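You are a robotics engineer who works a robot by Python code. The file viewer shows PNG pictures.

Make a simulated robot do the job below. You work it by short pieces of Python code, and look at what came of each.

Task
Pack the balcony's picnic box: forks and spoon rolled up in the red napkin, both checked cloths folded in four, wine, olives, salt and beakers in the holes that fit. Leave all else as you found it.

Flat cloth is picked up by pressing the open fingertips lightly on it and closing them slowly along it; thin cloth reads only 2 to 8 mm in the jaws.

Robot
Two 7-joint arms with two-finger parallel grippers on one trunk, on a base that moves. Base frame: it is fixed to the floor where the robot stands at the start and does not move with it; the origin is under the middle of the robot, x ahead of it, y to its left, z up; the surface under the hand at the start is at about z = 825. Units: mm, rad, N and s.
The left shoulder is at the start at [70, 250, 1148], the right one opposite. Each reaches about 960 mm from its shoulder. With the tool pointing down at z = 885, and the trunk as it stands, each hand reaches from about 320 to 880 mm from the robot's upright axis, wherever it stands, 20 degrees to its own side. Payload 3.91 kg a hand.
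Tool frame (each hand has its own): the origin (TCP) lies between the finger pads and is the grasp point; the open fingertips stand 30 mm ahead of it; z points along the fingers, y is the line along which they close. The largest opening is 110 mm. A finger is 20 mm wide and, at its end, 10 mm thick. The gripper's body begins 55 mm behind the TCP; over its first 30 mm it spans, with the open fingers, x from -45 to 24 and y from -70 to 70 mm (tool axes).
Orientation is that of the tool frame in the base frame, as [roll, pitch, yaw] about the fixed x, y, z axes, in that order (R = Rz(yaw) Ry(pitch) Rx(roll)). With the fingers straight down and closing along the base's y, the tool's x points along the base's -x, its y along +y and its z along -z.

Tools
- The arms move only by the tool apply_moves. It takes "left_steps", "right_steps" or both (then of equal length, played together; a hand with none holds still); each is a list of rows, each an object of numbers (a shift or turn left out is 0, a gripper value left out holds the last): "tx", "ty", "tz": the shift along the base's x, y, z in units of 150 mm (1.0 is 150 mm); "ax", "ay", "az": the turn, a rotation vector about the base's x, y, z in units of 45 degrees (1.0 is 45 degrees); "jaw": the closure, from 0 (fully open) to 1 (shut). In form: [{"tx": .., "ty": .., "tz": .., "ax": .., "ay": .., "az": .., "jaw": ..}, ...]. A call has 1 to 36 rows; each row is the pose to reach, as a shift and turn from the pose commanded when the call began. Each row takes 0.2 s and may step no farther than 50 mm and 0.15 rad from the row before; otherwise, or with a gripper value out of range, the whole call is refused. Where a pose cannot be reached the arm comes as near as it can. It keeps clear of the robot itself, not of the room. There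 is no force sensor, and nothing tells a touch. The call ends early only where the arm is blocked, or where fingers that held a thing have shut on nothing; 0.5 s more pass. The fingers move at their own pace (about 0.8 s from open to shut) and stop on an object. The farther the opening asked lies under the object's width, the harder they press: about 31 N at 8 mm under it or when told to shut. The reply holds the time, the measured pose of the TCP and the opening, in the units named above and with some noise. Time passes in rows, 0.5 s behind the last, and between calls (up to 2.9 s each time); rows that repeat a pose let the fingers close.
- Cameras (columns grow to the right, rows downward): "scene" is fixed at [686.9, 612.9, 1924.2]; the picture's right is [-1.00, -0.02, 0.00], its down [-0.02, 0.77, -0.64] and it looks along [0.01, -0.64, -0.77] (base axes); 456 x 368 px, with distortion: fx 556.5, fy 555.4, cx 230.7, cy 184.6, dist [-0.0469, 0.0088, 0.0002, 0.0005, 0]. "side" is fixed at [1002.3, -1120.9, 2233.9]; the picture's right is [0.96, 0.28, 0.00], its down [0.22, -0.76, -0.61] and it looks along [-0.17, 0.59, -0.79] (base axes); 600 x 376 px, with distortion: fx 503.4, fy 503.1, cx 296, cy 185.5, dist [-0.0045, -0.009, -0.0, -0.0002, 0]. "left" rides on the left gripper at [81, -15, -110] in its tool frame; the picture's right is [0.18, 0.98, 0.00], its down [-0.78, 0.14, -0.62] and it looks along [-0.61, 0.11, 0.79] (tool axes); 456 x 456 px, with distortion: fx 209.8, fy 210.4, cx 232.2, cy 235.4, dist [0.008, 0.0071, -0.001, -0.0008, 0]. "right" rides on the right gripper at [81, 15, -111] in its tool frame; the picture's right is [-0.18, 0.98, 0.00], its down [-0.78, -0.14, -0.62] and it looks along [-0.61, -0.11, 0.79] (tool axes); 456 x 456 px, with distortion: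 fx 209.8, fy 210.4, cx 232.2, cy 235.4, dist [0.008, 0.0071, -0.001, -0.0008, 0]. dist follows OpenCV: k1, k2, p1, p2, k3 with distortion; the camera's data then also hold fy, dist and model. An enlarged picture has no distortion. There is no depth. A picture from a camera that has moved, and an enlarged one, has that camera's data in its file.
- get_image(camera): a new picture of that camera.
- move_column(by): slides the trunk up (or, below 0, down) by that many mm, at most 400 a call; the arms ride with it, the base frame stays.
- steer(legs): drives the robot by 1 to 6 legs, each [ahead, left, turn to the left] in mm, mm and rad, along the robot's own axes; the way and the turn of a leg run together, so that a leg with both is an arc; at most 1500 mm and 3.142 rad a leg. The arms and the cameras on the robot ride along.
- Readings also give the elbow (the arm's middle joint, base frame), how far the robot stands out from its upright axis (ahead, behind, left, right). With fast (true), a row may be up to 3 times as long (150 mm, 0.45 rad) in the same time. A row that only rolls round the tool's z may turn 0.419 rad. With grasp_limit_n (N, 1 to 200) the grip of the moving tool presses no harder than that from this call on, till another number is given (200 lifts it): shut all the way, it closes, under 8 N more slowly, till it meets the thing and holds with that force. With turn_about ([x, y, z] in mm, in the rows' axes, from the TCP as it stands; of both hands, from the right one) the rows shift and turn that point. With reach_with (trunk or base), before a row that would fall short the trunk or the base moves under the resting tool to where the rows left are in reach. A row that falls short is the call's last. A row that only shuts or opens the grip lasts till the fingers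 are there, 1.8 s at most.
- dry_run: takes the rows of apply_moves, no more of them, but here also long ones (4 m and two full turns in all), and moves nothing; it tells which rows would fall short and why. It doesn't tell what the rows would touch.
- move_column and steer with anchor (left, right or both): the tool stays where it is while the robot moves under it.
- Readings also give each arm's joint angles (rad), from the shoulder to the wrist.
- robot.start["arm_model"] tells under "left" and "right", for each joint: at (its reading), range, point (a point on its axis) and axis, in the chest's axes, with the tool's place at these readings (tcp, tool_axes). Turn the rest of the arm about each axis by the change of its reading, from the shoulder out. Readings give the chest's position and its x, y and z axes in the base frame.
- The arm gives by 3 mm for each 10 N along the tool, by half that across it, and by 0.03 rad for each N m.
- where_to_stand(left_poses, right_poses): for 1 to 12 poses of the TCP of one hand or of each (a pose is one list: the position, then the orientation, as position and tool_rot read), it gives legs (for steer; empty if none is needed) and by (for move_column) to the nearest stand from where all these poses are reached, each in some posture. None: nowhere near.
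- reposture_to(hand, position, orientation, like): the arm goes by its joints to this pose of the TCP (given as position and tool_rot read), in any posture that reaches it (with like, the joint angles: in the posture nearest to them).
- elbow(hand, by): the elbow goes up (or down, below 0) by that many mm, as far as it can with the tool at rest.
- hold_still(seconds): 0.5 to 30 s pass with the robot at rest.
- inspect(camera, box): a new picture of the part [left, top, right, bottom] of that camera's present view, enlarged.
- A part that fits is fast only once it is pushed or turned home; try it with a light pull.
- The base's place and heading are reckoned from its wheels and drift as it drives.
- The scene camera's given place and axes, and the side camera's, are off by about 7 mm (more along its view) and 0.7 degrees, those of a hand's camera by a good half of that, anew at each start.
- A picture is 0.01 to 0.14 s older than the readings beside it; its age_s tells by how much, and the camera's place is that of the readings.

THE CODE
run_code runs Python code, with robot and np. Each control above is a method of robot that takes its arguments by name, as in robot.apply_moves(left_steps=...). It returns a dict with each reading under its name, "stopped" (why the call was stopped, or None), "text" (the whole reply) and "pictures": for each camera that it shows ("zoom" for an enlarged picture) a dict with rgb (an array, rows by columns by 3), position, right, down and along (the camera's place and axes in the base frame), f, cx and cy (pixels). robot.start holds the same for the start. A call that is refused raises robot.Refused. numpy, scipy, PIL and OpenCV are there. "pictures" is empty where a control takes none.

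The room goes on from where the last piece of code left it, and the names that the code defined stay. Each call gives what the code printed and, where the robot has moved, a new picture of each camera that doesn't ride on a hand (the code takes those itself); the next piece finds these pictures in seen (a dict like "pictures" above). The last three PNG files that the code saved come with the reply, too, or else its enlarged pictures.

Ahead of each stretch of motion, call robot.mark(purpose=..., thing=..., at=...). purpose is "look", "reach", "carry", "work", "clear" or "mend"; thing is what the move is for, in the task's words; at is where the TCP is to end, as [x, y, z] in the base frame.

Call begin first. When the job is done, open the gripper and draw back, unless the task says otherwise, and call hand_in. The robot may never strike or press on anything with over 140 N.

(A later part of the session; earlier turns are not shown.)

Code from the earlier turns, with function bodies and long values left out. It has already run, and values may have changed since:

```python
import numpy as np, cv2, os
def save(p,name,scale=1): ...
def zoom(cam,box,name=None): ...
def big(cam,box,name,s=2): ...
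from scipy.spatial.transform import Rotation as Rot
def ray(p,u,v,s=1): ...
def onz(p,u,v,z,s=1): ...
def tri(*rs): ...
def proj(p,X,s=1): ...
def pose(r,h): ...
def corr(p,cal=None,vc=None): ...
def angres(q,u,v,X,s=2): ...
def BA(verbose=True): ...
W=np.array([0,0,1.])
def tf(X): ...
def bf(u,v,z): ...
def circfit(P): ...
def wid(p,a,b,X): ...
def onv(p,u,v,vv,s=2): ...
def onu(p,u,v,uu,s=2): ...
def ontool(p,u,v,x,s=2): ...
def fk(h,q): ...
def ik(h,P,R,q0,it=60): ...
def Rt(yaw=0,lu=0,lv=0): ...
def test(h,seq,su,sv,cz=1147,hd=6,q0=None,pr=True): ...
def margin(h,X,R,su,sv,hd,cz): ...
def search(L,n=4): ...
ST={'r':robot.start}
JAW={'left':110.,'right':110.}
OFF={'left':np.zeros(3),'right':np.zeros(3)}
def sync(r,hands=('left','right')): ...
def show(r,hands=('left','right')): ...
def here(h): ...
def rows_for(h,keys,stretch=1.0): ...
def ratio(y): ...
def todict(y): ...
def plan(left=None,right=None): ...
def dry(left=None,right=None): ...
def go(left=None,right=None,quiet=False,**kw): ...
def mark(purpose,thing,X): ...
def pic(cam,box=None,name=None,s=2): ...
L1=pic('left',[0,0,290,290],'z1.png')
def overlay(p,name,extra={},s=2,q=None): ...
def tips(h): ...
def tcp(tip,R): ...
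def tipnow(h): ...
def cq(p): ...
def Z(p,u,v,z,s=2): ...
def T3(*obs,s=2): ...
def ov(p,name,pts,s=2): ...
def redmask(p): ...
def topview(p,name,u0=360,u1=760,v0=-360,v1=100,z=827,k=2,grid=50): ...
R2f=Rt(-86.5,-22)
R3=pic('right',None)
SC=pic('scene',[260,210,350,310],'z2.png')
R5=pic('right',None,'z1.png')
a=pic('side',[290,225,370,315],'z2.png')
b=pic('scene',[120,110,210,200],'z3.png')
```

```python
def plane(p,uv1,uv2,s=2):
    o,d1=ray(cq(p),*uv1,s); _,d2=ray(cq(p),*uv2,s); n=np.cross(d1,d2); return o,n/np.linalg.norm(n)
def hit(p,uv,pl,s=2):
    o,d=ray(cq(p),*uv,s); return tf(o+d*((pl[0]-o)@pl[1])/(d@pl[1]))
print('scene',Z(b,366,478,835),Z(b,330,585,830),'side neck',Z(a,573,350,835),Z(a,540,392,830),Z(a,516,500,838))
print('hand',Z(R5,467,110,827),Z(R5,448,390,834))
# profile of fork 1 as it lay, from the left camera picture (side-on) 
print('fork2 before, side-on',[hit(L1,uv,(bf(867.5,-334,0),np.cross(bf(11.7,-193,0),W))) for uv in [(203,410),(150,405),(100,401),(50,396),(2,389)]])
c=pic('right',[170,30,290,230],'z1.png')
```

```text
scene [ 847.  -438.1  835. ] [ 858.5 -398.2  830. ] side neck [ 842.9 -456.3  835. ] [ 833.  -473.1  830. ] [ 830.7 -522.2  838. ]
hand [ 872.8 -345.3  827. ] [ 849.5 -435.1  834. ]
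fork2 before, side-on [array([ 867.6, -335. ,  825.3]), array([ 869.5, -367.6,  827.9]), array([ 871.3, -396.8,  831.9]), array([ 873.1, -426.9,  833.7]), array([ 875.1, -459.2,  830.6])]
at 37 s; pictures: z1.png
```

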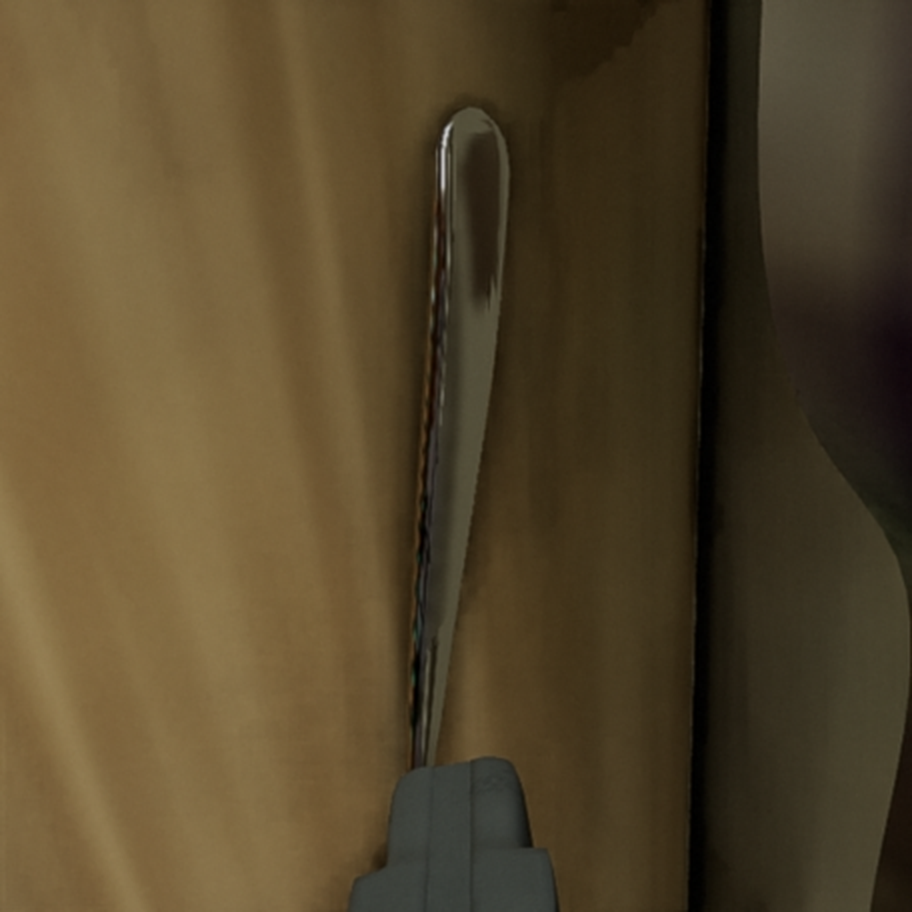

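```python
OFF['right']=OFF['right']+bf(0,0,-2.5)
def Rl(yaw,side=0,cam=0):
    """yaw, then lean about the tool's own x (side: wrist toward the tool's +y) and y (cam: wrist toward the camera side)"""
    return Rt(yaw)@Rot.from_euler('x',side,degrees=True).as_matrix()@Rot.from_euler('y',-cam,degrees=True).as_matrix()
R2g=Rl(-104.7,-14); print(tf(R2g[:,2])*100)
mark('mend','second fork',tcp((849,-432,828),R2g))
go(right=[(3,tcp((847,-432,846),R2g),R2g,22),(6,tcp((849.5,-432,831),R2g),R2g,22)])
R4=pic('right',[130,80,330,280],'z1.png')
b=pic('scene',[120,80,210,170],'z2.png')
```

```text
[ 23.4  -6.1 -97. ]
7 rows
right at [ 842.2 -429.7  860.4] meas-cmd [-0.3  0.5  0.3] rot err 0.003 open 22.1 q [1.48, 0.487, -2.021, 1.267, -1.758, 0.963, -0.407]
at 40 s; pictures: scene, side, z1.png, z2.png
```

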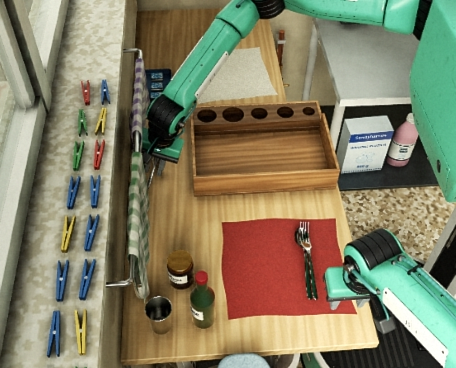

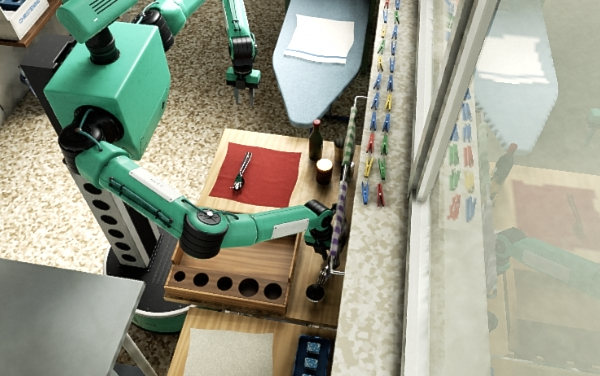

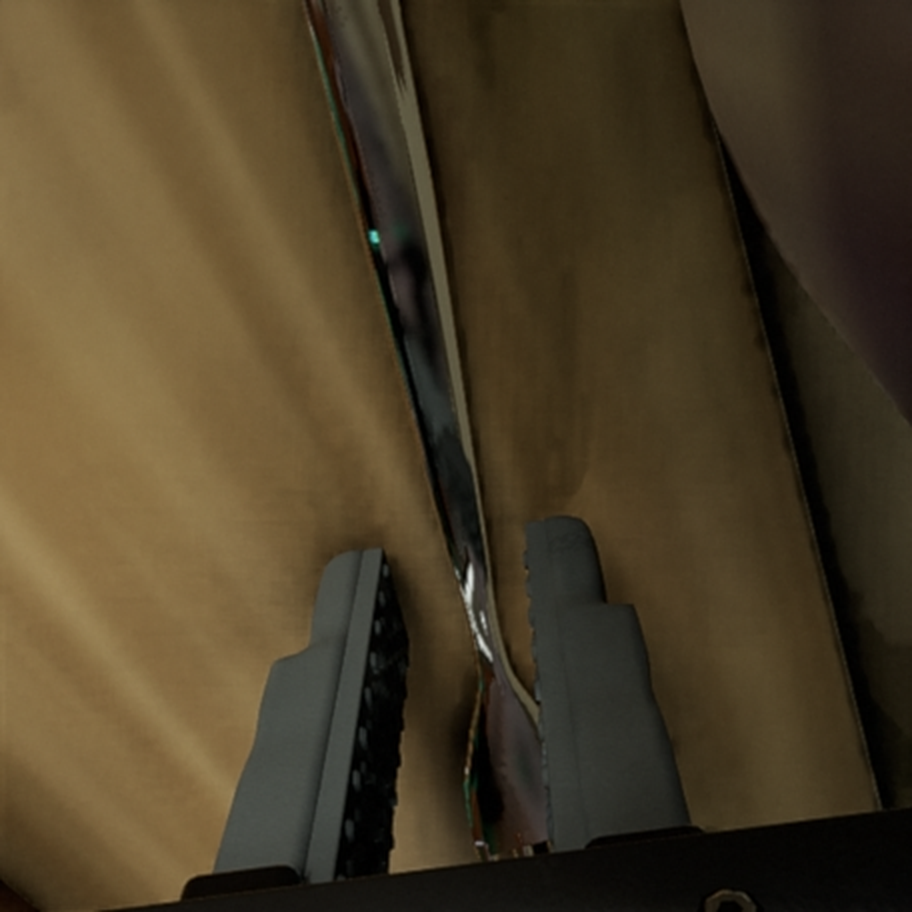

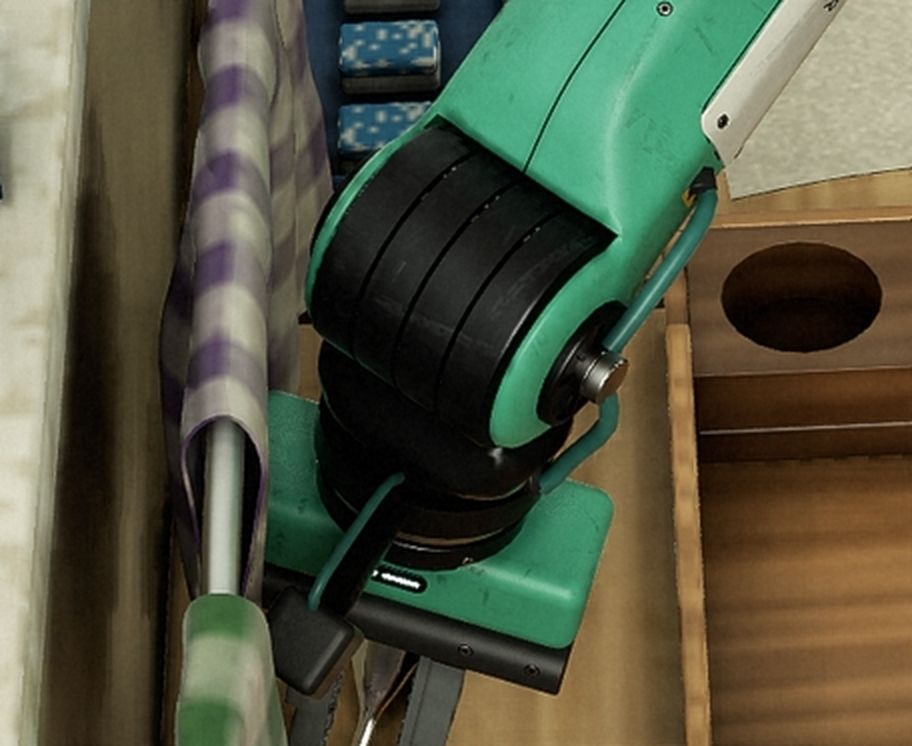

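```python
go(right=[(1,tcp((849.5,-432,828.5),R2g),R2g,14),(2,tcp((849.5,-432,827),R2g),R2g,0),(3,None,None,0)])
R4=pic('right',[180,130,280,230],'z1.png')
mark('carry','second fork',(505,-116,878))
go(right=[(2,tcp((846,-431,840),R2g),R2g,0),(6,tcp((818,-425,880),R2g),R2g,0),(9,tcp((800,-415,930),R2g),R2g,0)])
R4=pic('right',[110,20,350,260],'z2.png')
SC=pic('scene',[240,200,370,330]); topview(SC,'z3.png',u0=400,u1=620,v0=-270,v1=20,z=834,k=3)
```

```text
3 rows
right at [ 842.4 -429.4  857.4] meas-cmd [-0.1  0.8  1.3] rot err 0.003 open 0.0 q [1.475, 0.483, -2.021, 1.26, -1.758, 0.96, -0.408]
9 rows
right at [ 792.8 -412.2  959.2] meas-cmd [-0.2  0.9  0.1] rot err 0.003 open 0.0 q [1.656, 0.59, -2.009, 1.576, -1.756, 1.103, -0.26]
at 43 s; pictures: scene, side, z1.png, z2.png, z3.png
```

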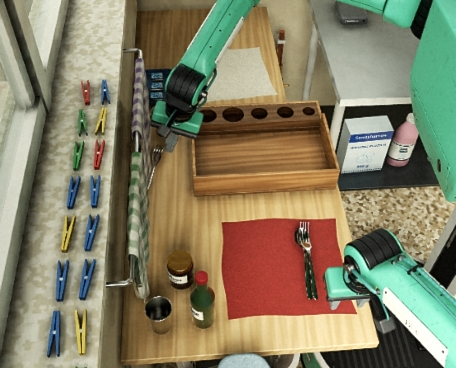

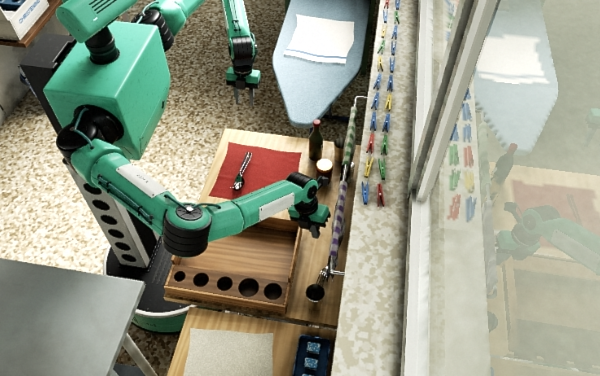

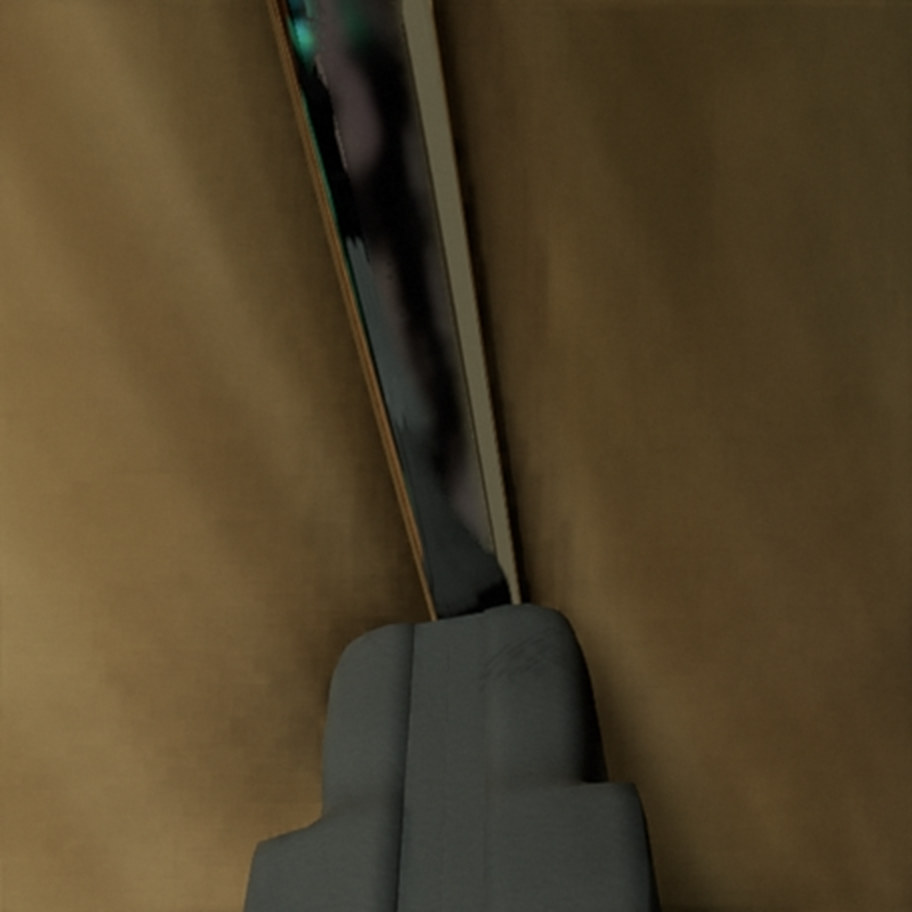

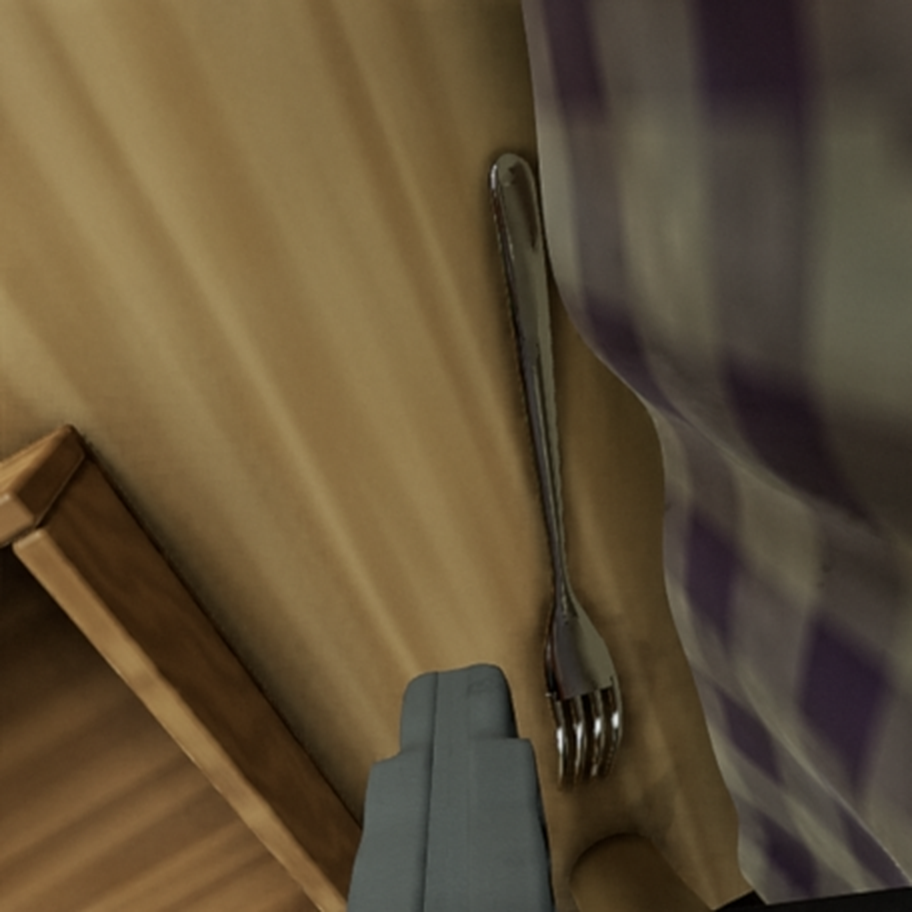

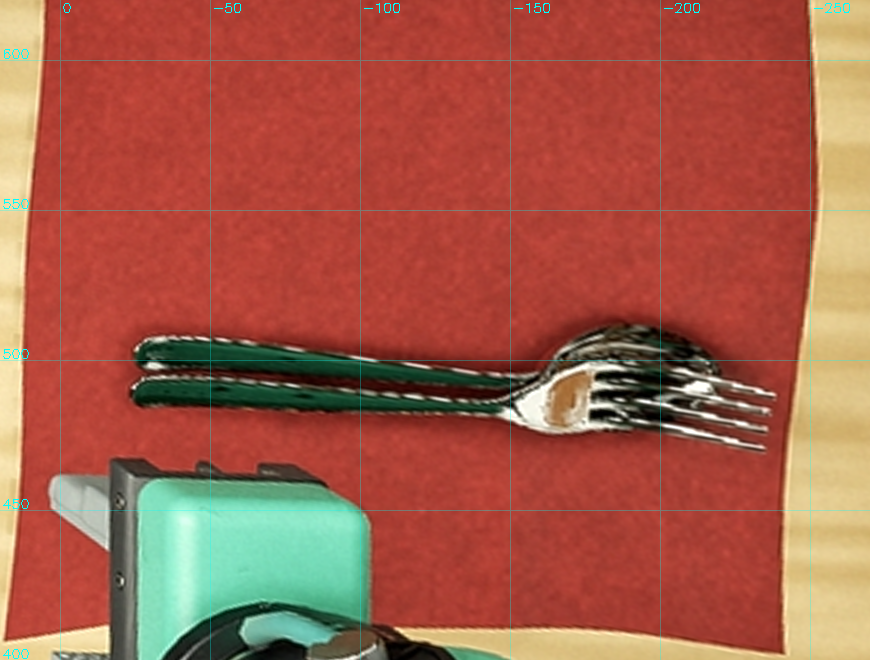

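```python
a=pic('side',[305,255,345,295],'z1.png'); b=pic('scene',[135,135,185,195],'z2.png'); c=pic('right',[210,140,300,230],'z3.png')
```

```text
at 43 s; pictures: z1.png, z2.png, z3.png
```

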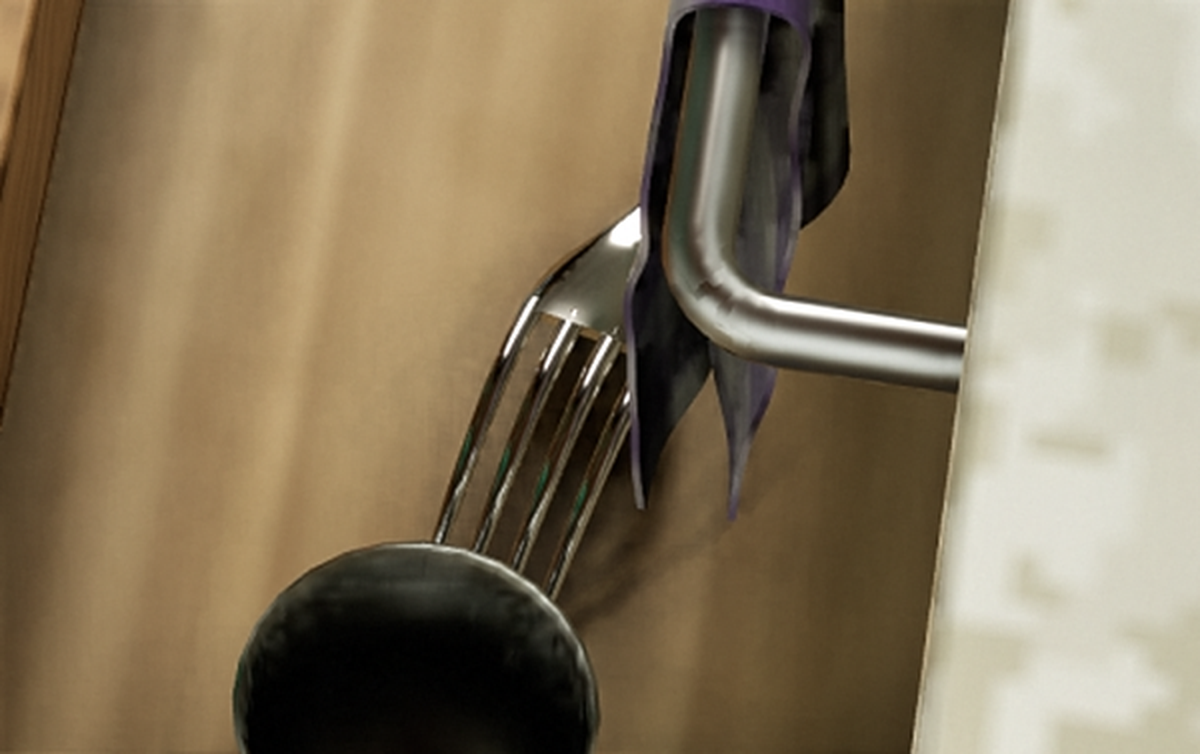

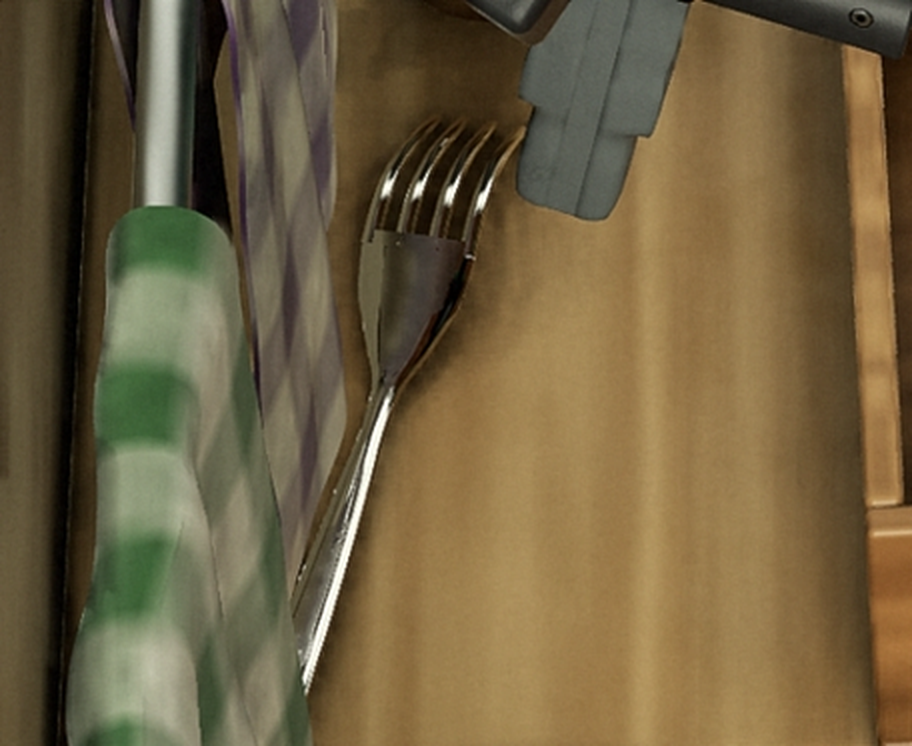

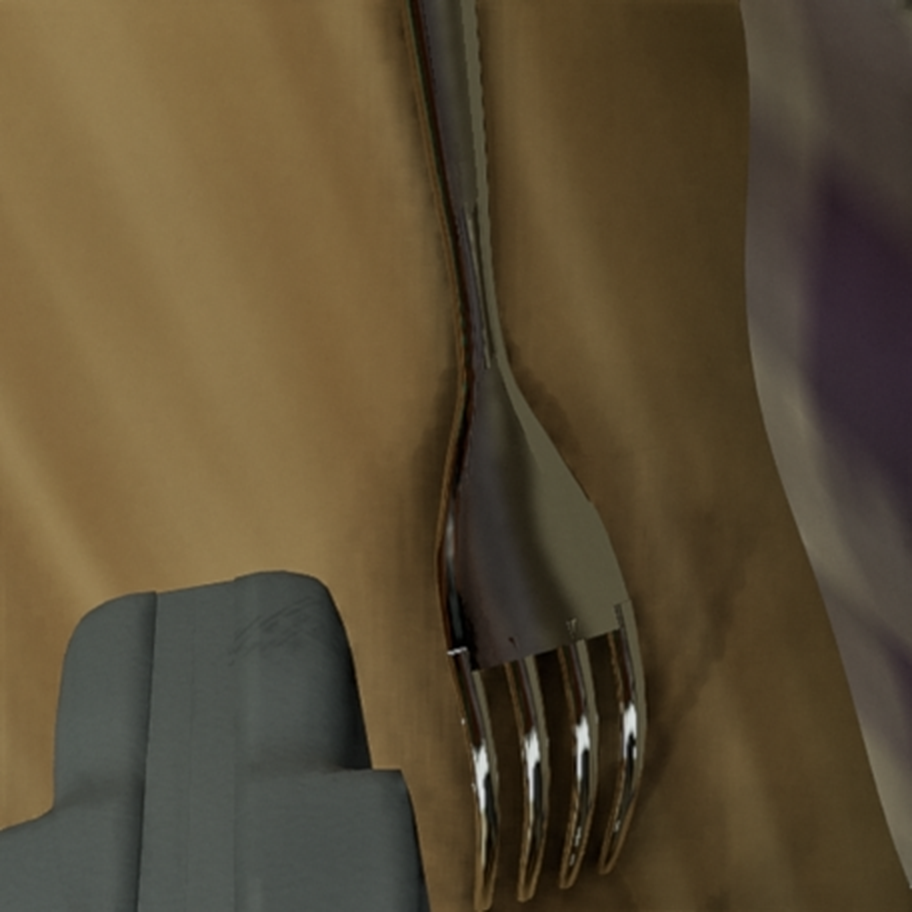

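```python
print('root mid',T3((a,590,329),(b,420,236)),T3((b,420,236),(c,548,651)),T3((a,590,329),(c,548,651)))
print('neck',T3((b,386,385),(c,485,365)),Z(b,386,385,829),Z(c,485,365,829))
print('tips',Z(b,480,124,826),Z(c,545,895,826))
print('purple corners',Z(a,641,509,930),Z(a,733,519,930))
print('tip of right', tipnow('right'), T3((b,556,212),(c,205,583)))
```

```text
root mid (array([ 838.6, -480.7,  841.9]), [0.1, 0.1]) (array([ 839.8, -498.3,  822.9]), [0.4, 0.4]) (array([ 837.4, -482.7,  845.3]), [1.4, 1.4])
neck (array([ 847. , -456.4,  821.1]), [0.6, 0.6]) [ 846.8 -449.5  829. ] [ 845.  -452.2  829. ]
tips [ 826.7 -528.7  826. ] [ 824.6 -534.   826. ]
purple corners [ 852.9 -556.3  930. ] [ 866.9 -555.6  930. ]
tip of right [ 800. -415.  930.] (array([ 802.9, -408.9,  923.5]), [1.1, 1.1])
at 43 s; pictures: none, as the robot has not moved
```

```python
R2h=Rl(-104.5,-10)
mark('mend','second fork',tcp((840,-476,831),R2h))
go(right=[(3,tcp((822,-455,885),R2h),R2h,42),(6,tcp((837,-475,852),R2h),R2h,42),(9,tcp((839.5,-476,832.5),R2h),R2h,42)])
R4=pic('right',[130,80,330,280],'z1.png')
```

```text
9 rows
right at [ 834.2 -474.3  861.8] meas-cmd [-0.3  0.4 -0.3] rot err 0.006 open 41.9 q [1.471, 0.564, -1.997, 1.257, -1.676, 0.993, -0.541]
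at 46 s; pictures: scene, side, z1.png
```

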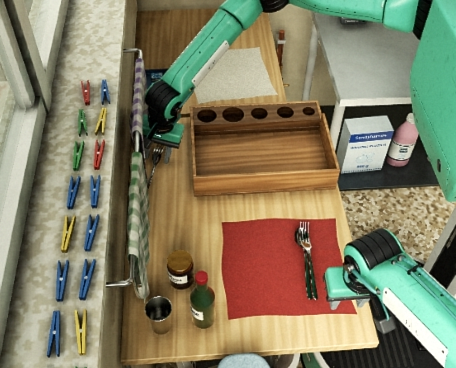

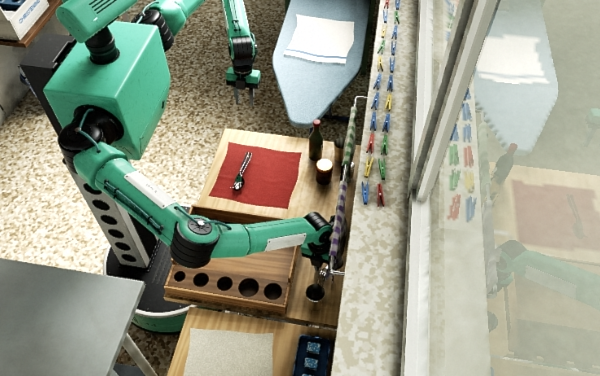

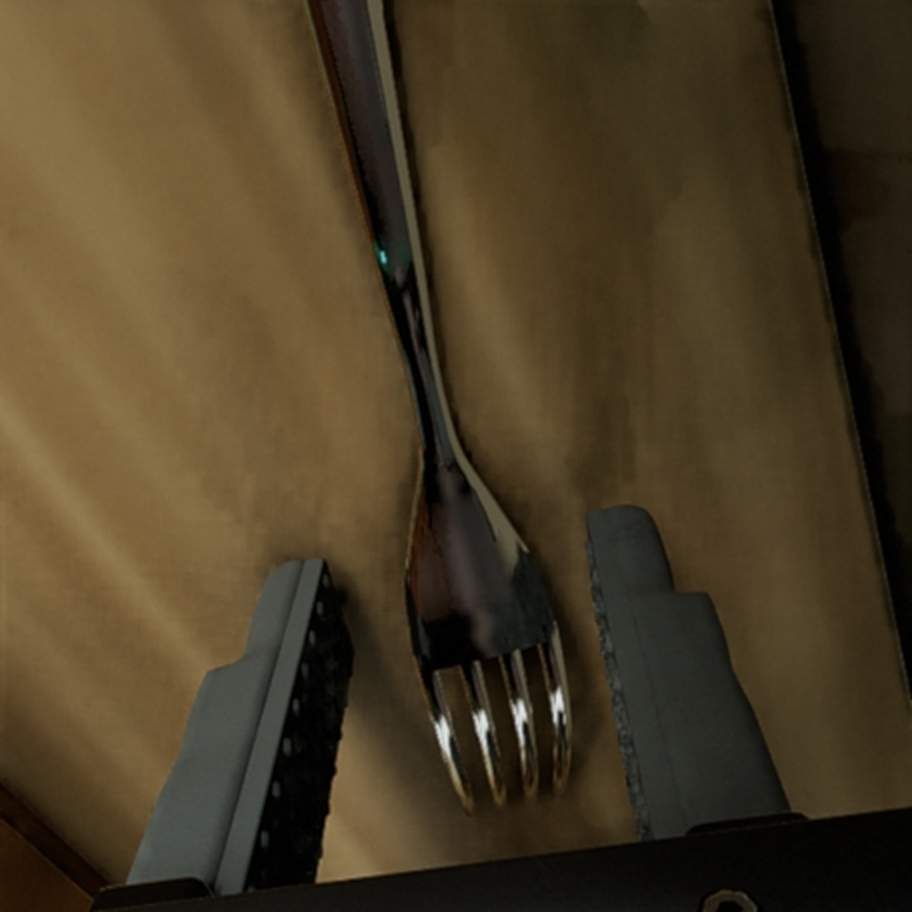

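```python
r=go(right=[(1,tcp((839.5,-476,830.5),R2h),R2h,30),(2,None,None,0)])
assert r['right_opening']>18
mark('carry','second fork',(505,-160,878))
go(right=[(2,tcp((836,-475,843),R2h),R2h,0),(6,tcp((812,-462,885),R2h),R2h,0),(9,tcp((798,-440,935),R2h),R2h,0)])
R4=pic('right',[110,0,350,260],'z1.png')
b=pic('scene',[130,110,210,190],'z2.png')
```

```text
2 rows
right at [ 834.3 -473.8  860.9] meas-cmd [-0.1  0.9  0.8] rot err 0.002 open 23.0 q [1.468, 0.562, -1.995, 1.253, -1.674, 0.99, -0.545]
9 rows
right at [ 792.5 -437.7  964.2] meas-cmd [-0.4  1.  -0.4] rot err 0.002 open 23.0 q [1.656, 0.635, -1.984, 1.543, -1.663, 1.14, -0.377]
at 49 s; pictures: scene, side, z1.png, z2.png
```

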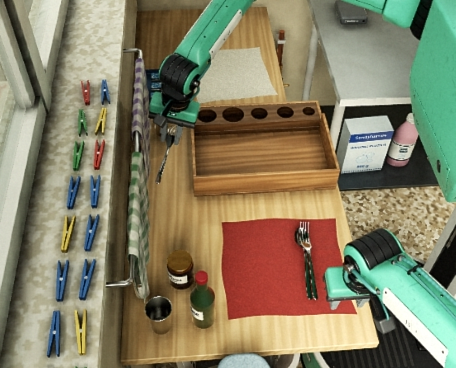

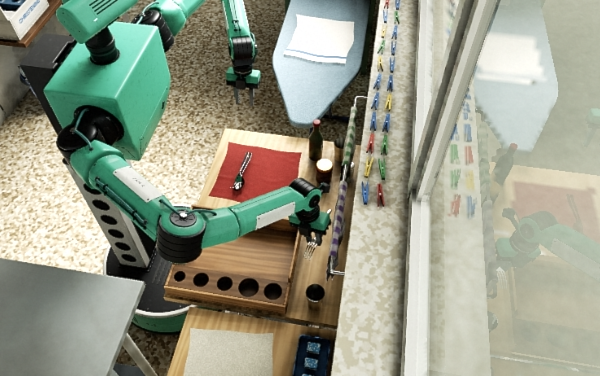

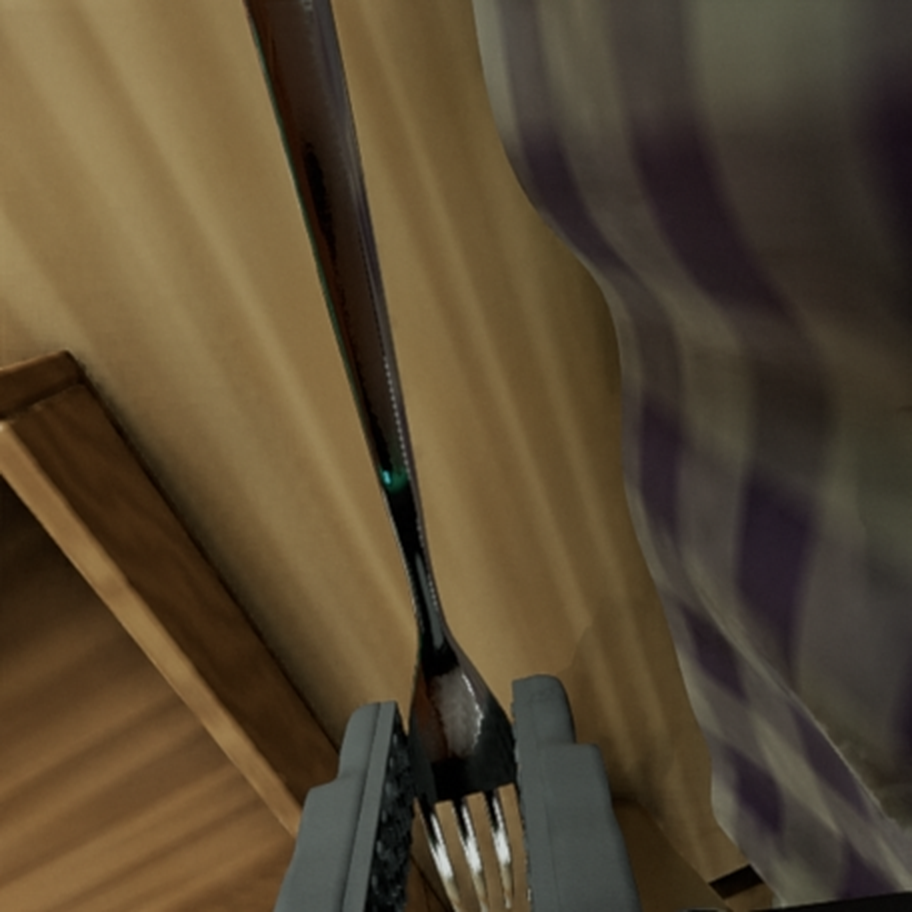

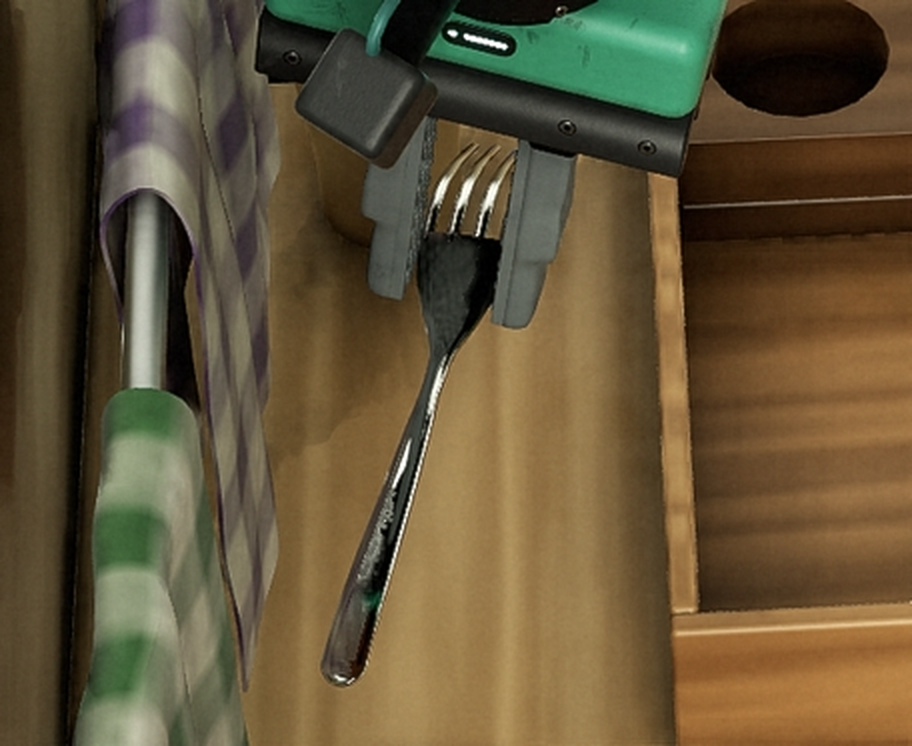

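```python
R6=pic('right',None,'z1.png'); a=pic('side',[285,215,345,275],'z2.png')
P,R=pose(ST['r'],'right'); P=P+OFF['right']
def intool(X,h='right'):
    P,R=pose(ST['r'],h); return R.T@(bf(*X)-P-OFF[h])
for nm,o in dict(neck=((b,438,355),(R4,432,640)),root=((b,460,236),(R4,473,797))).items():
    x,e=T3(*o); print(nm,x,e,intool(x))
o,d=ray(cq(b),340,686,2)
for L in(0,):
    for z in (930,915,900,885,870,855): x=Z(b,340,686,z); print(x,np.linalg.norm(x-T3((b,460,236),(R4,473,797))[0]),intool(x),proj(cq(R6),bf(*x),2),proj(cq(a),bf(*x),2))
```

```text
neck [ 801.7 -421.9  924.9] [2.3, 2.3] [17.7 -2.1 39.5]
root [ 794.5 -448.6  944. ] [2.3, 2.3] [-10.    1.   20.6]
[ 829.4 -302.3  930. ] 151.0176973181184 [140.4  -4.4  33.6] [[ 297.3 -275.2]] [[793.3 -76.7]]
[ 830.7 -315.   915. ] 141.43663597026128 [128.5  -2.5  49.2] [[ 352.3 -110.8]] [[789.   -1.2]]
[ 832.1 -327.6  900. ] 134.0771322996704 [116.6  -0.7  64.8] [[386.5 -10.8]] [[784.7  73.8]]
[ 833.4 -340.3  885. ] 129.31902851716828 [104.7   1.1  80.4] [[410.3  57.9]] [[780.4 148.4]]
[ 834.8 -353.   870. ] 127.454004202876 [92.9  2.9 95.9] [[428.  108.5]] [[776.2 222.7]]
[ 836.1 -365.6  855. ] 128.6079840362604 [ 81.    4.7 111.5] [[441.7 147.5]] [[771.9 296.6]]
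at 49 s; pictures: z1.png, z2.png
```

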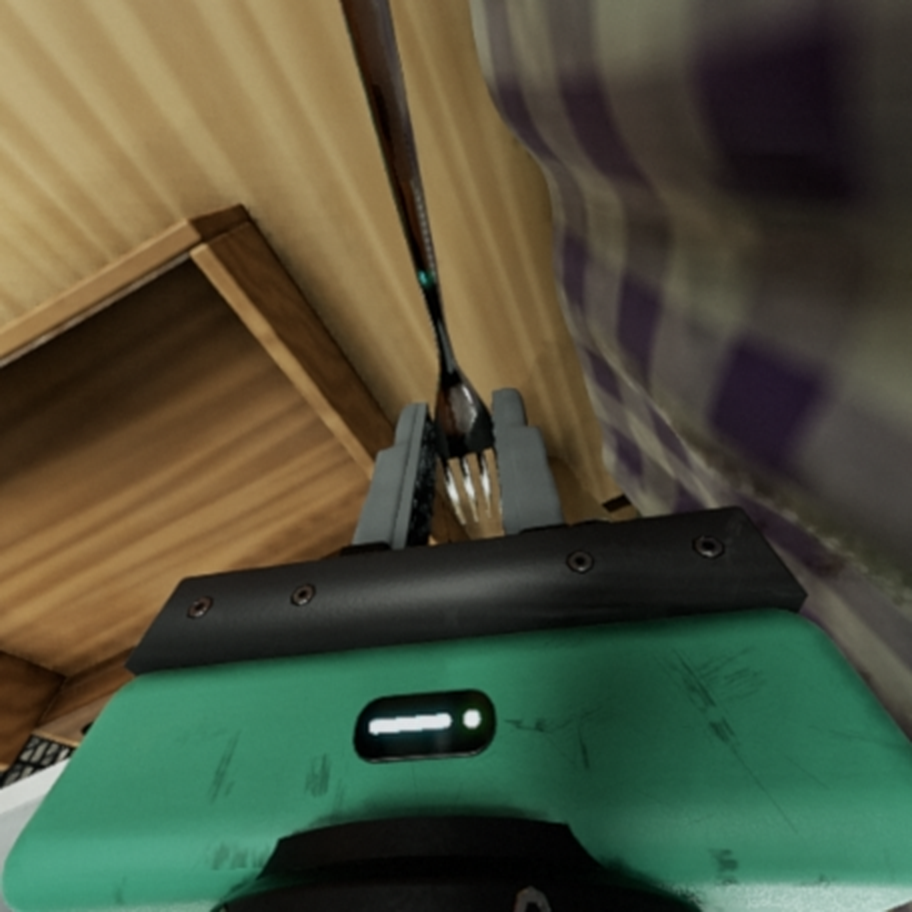

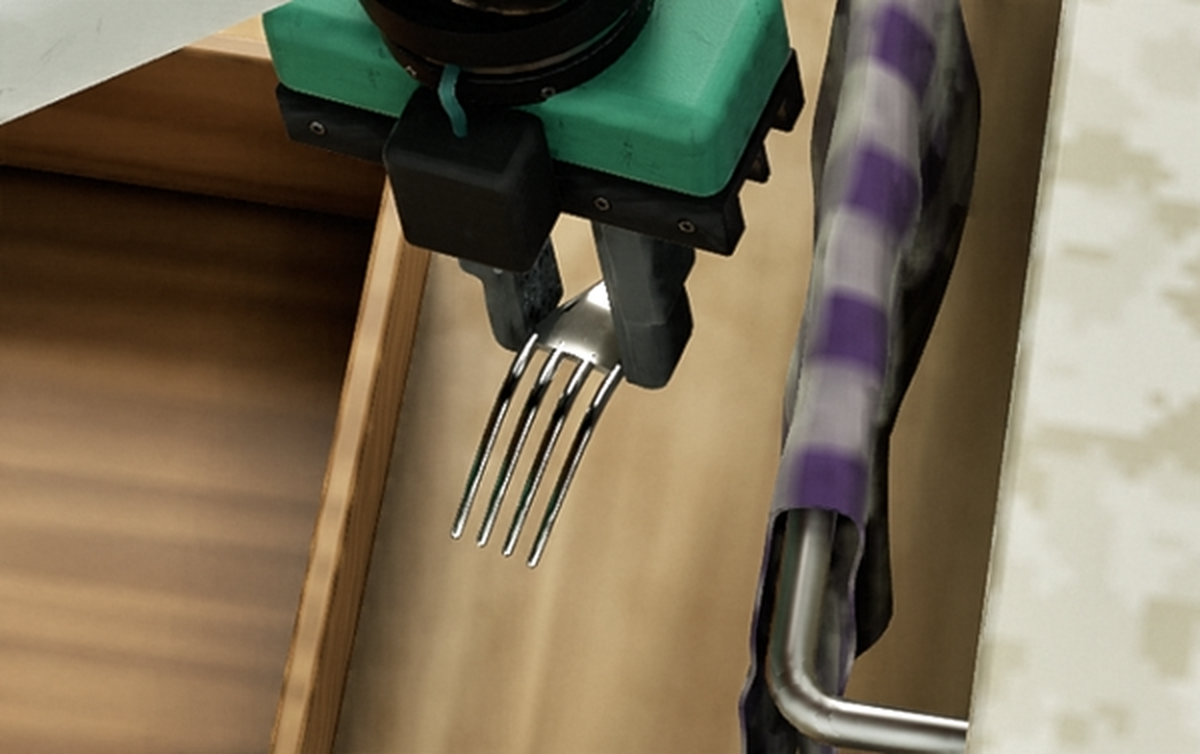

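```python
Rq=Rl(-94.3,0,-3)
kr=[(3,(760,-400,995),Rl(-103,-8),0),(9,(590,-230,975),Rl(-97,-2,-2),0),(14,tcp((503,-156,880),Rq),Rq,0),(18,tcp((503,-156,849),Rq),Rq,0)]
dry(right=kr)
go(right=kr)
R6=pic('right',[110,0,350,260],'z1.png'); b=pic('scene',[260,210,350,310],'z2.png')
```

```text
18 rows: every row is in reach
18 rows
right at [ 502.1 -156.5  879. ] meas-cmd [-0.7  1.   0. ] rot err 0.006 open 23.0 q [1.485, 0.133, -2.032, 1.948, -1.864, 1.127, 0.4]
at 53 s; pictures: scene, side, z1.png, z2.png
```

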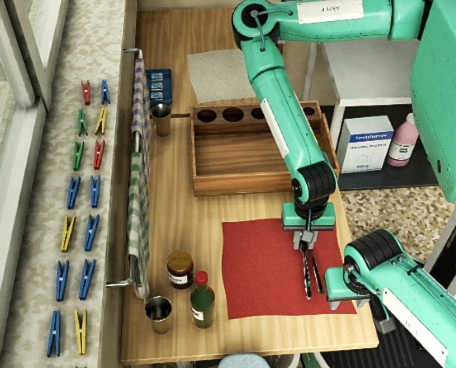

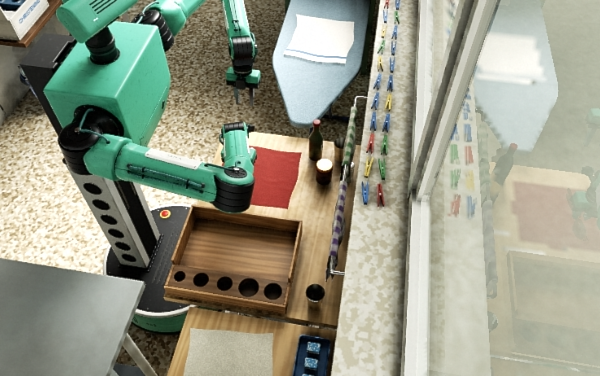

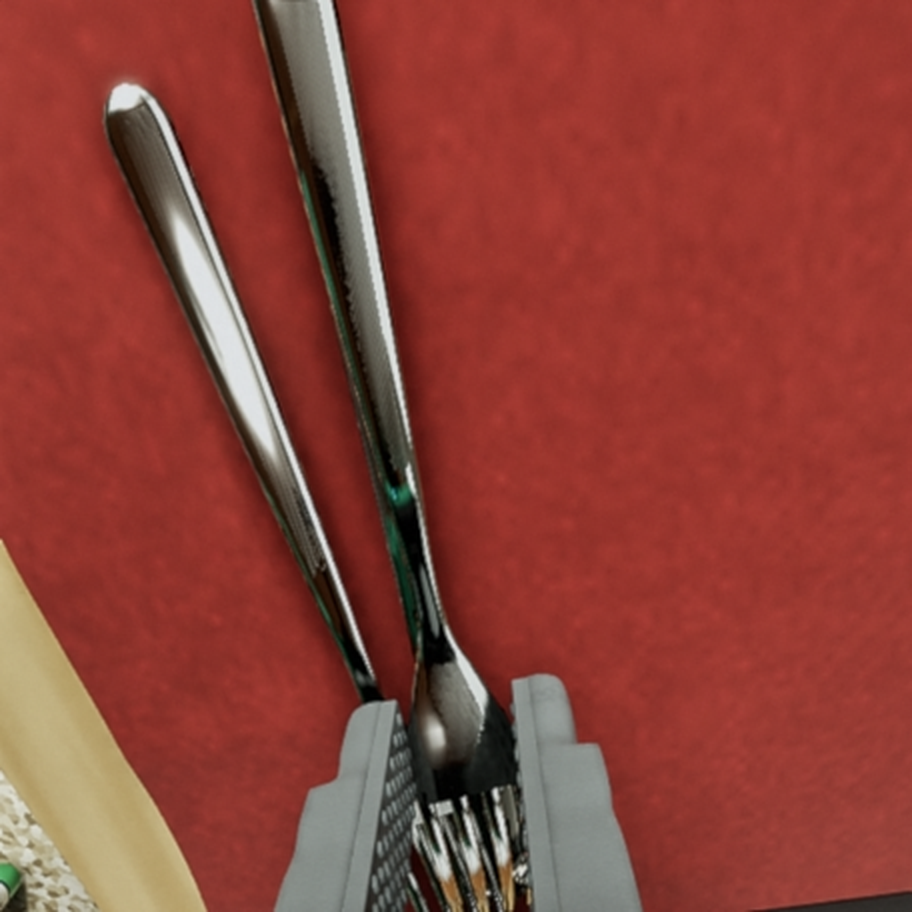

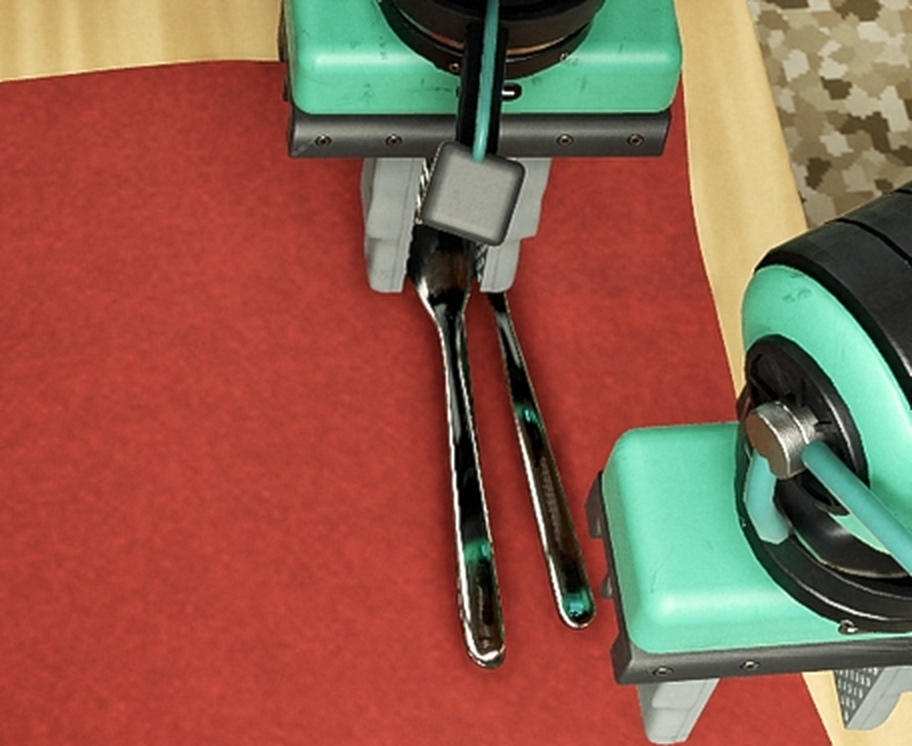

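```python
mark('clear','second fork',(450,-200,950))
go(right=[(2,None,None,34),(5,(503,-160,930),None,36),(9,(440,-200,945),Rt(-90,0,-6),40)])
SC=pic('scene',[240,200,370,330],'z1.png'); topview(SC,'z2.png',u0=380,u1=620,v0=-270,v1=30,z=832,k=3)
R6=pic('right',None,'z3.png')
```

```text
9 rows
right at [ 439.7 -198.8  945.2] meas-cmd [-0.3  1.2  0.2] rot err 0.006 open 40.0 q [1.583, 0.241, -1.991, 2.258, -1.895, 1.157, 0.506]
at 55 s; pictures: scene, side, z1.png, z2.png, z3.png
```

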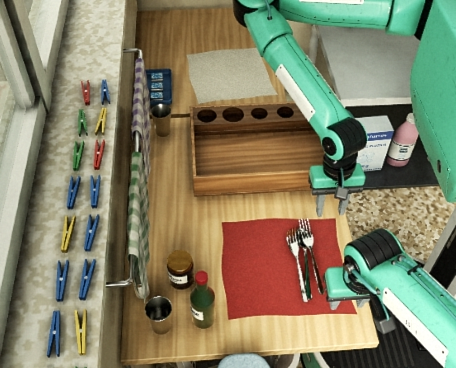

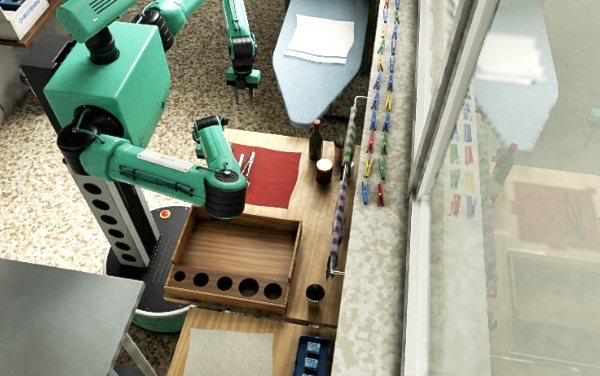

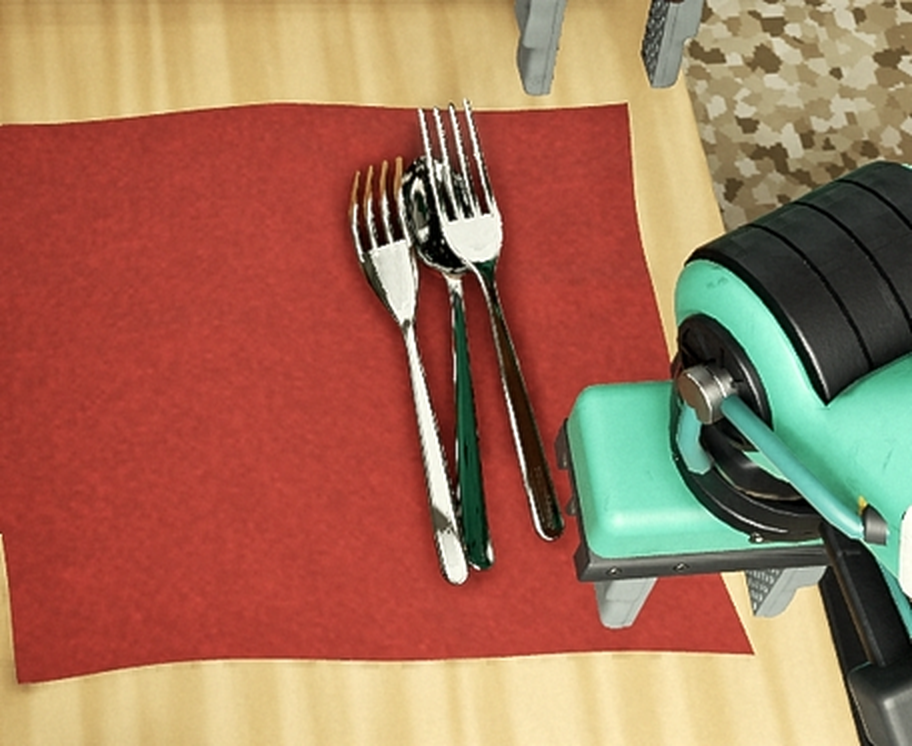

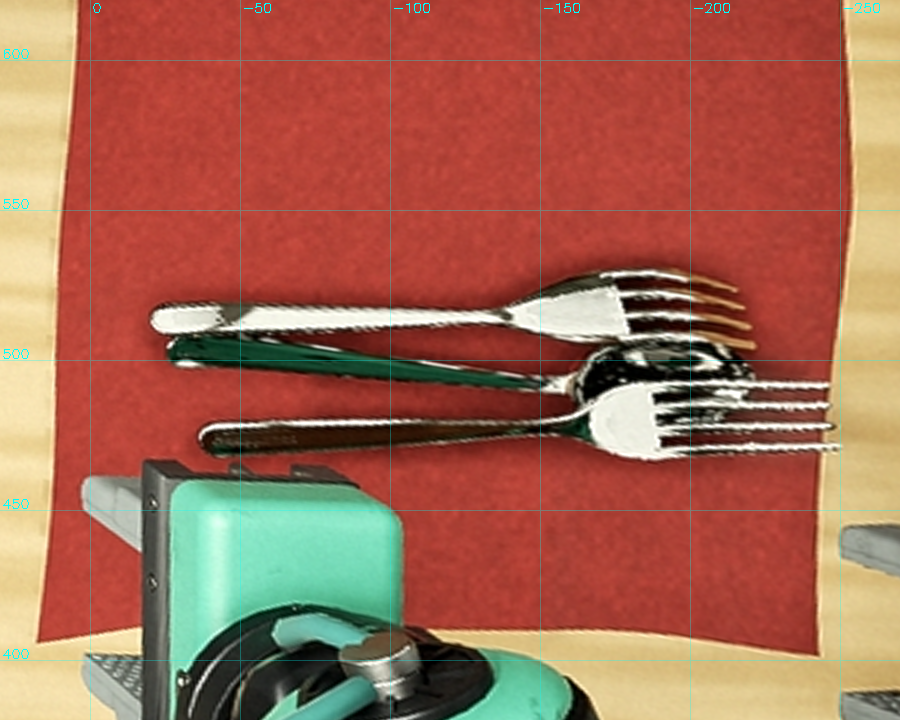

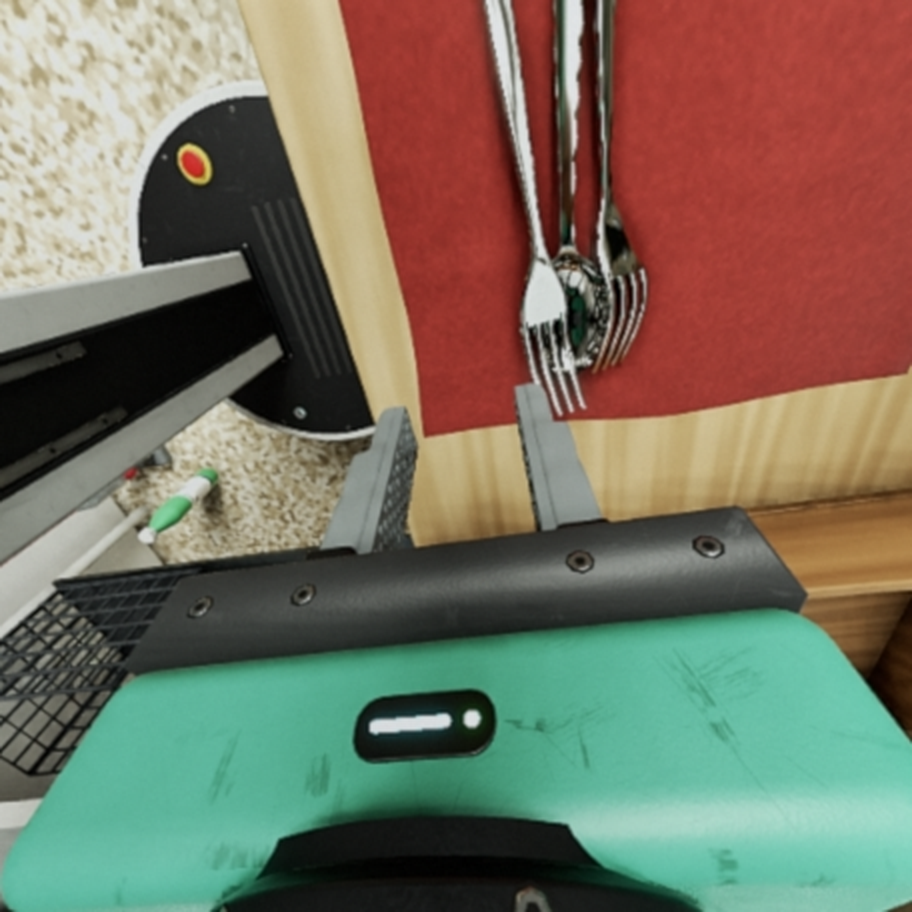

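```python
Rg=Rt(-90)
mark('work','forks and spoon',(498,-180,862))
go(right=[(4,(497,-181,900),Rg,82),(7,(498.5,-180,862.5),Rg,82)])
go(right=[(6,None,None,42)],grasp_limit_n=10)
R6=pic('right',[110,20,350,260],'z1.png'); b=pic('scene',[260,210,350,310],'z2.png')
```

```text
7 rows
right at [ 498.4 -179.2  862.8] meas-cmd [-0.1  0.8  0.3] rot err 0.004 open 82.2 q [1.484, 0.143, -2.082, 1.958, -1.874, 1.129, 0.325]
6 rows
right at [ 498.7 -179.2  862.5] meas-cmd [ 0.2  0.8 -0. ] rot err 0.005 open 41.6 q [1.482, 0.148, -2.08, 1.958, -1.876, 1.126, 0.321]
at 61 s; pictures: scene, side, z1.png, z2.png
```

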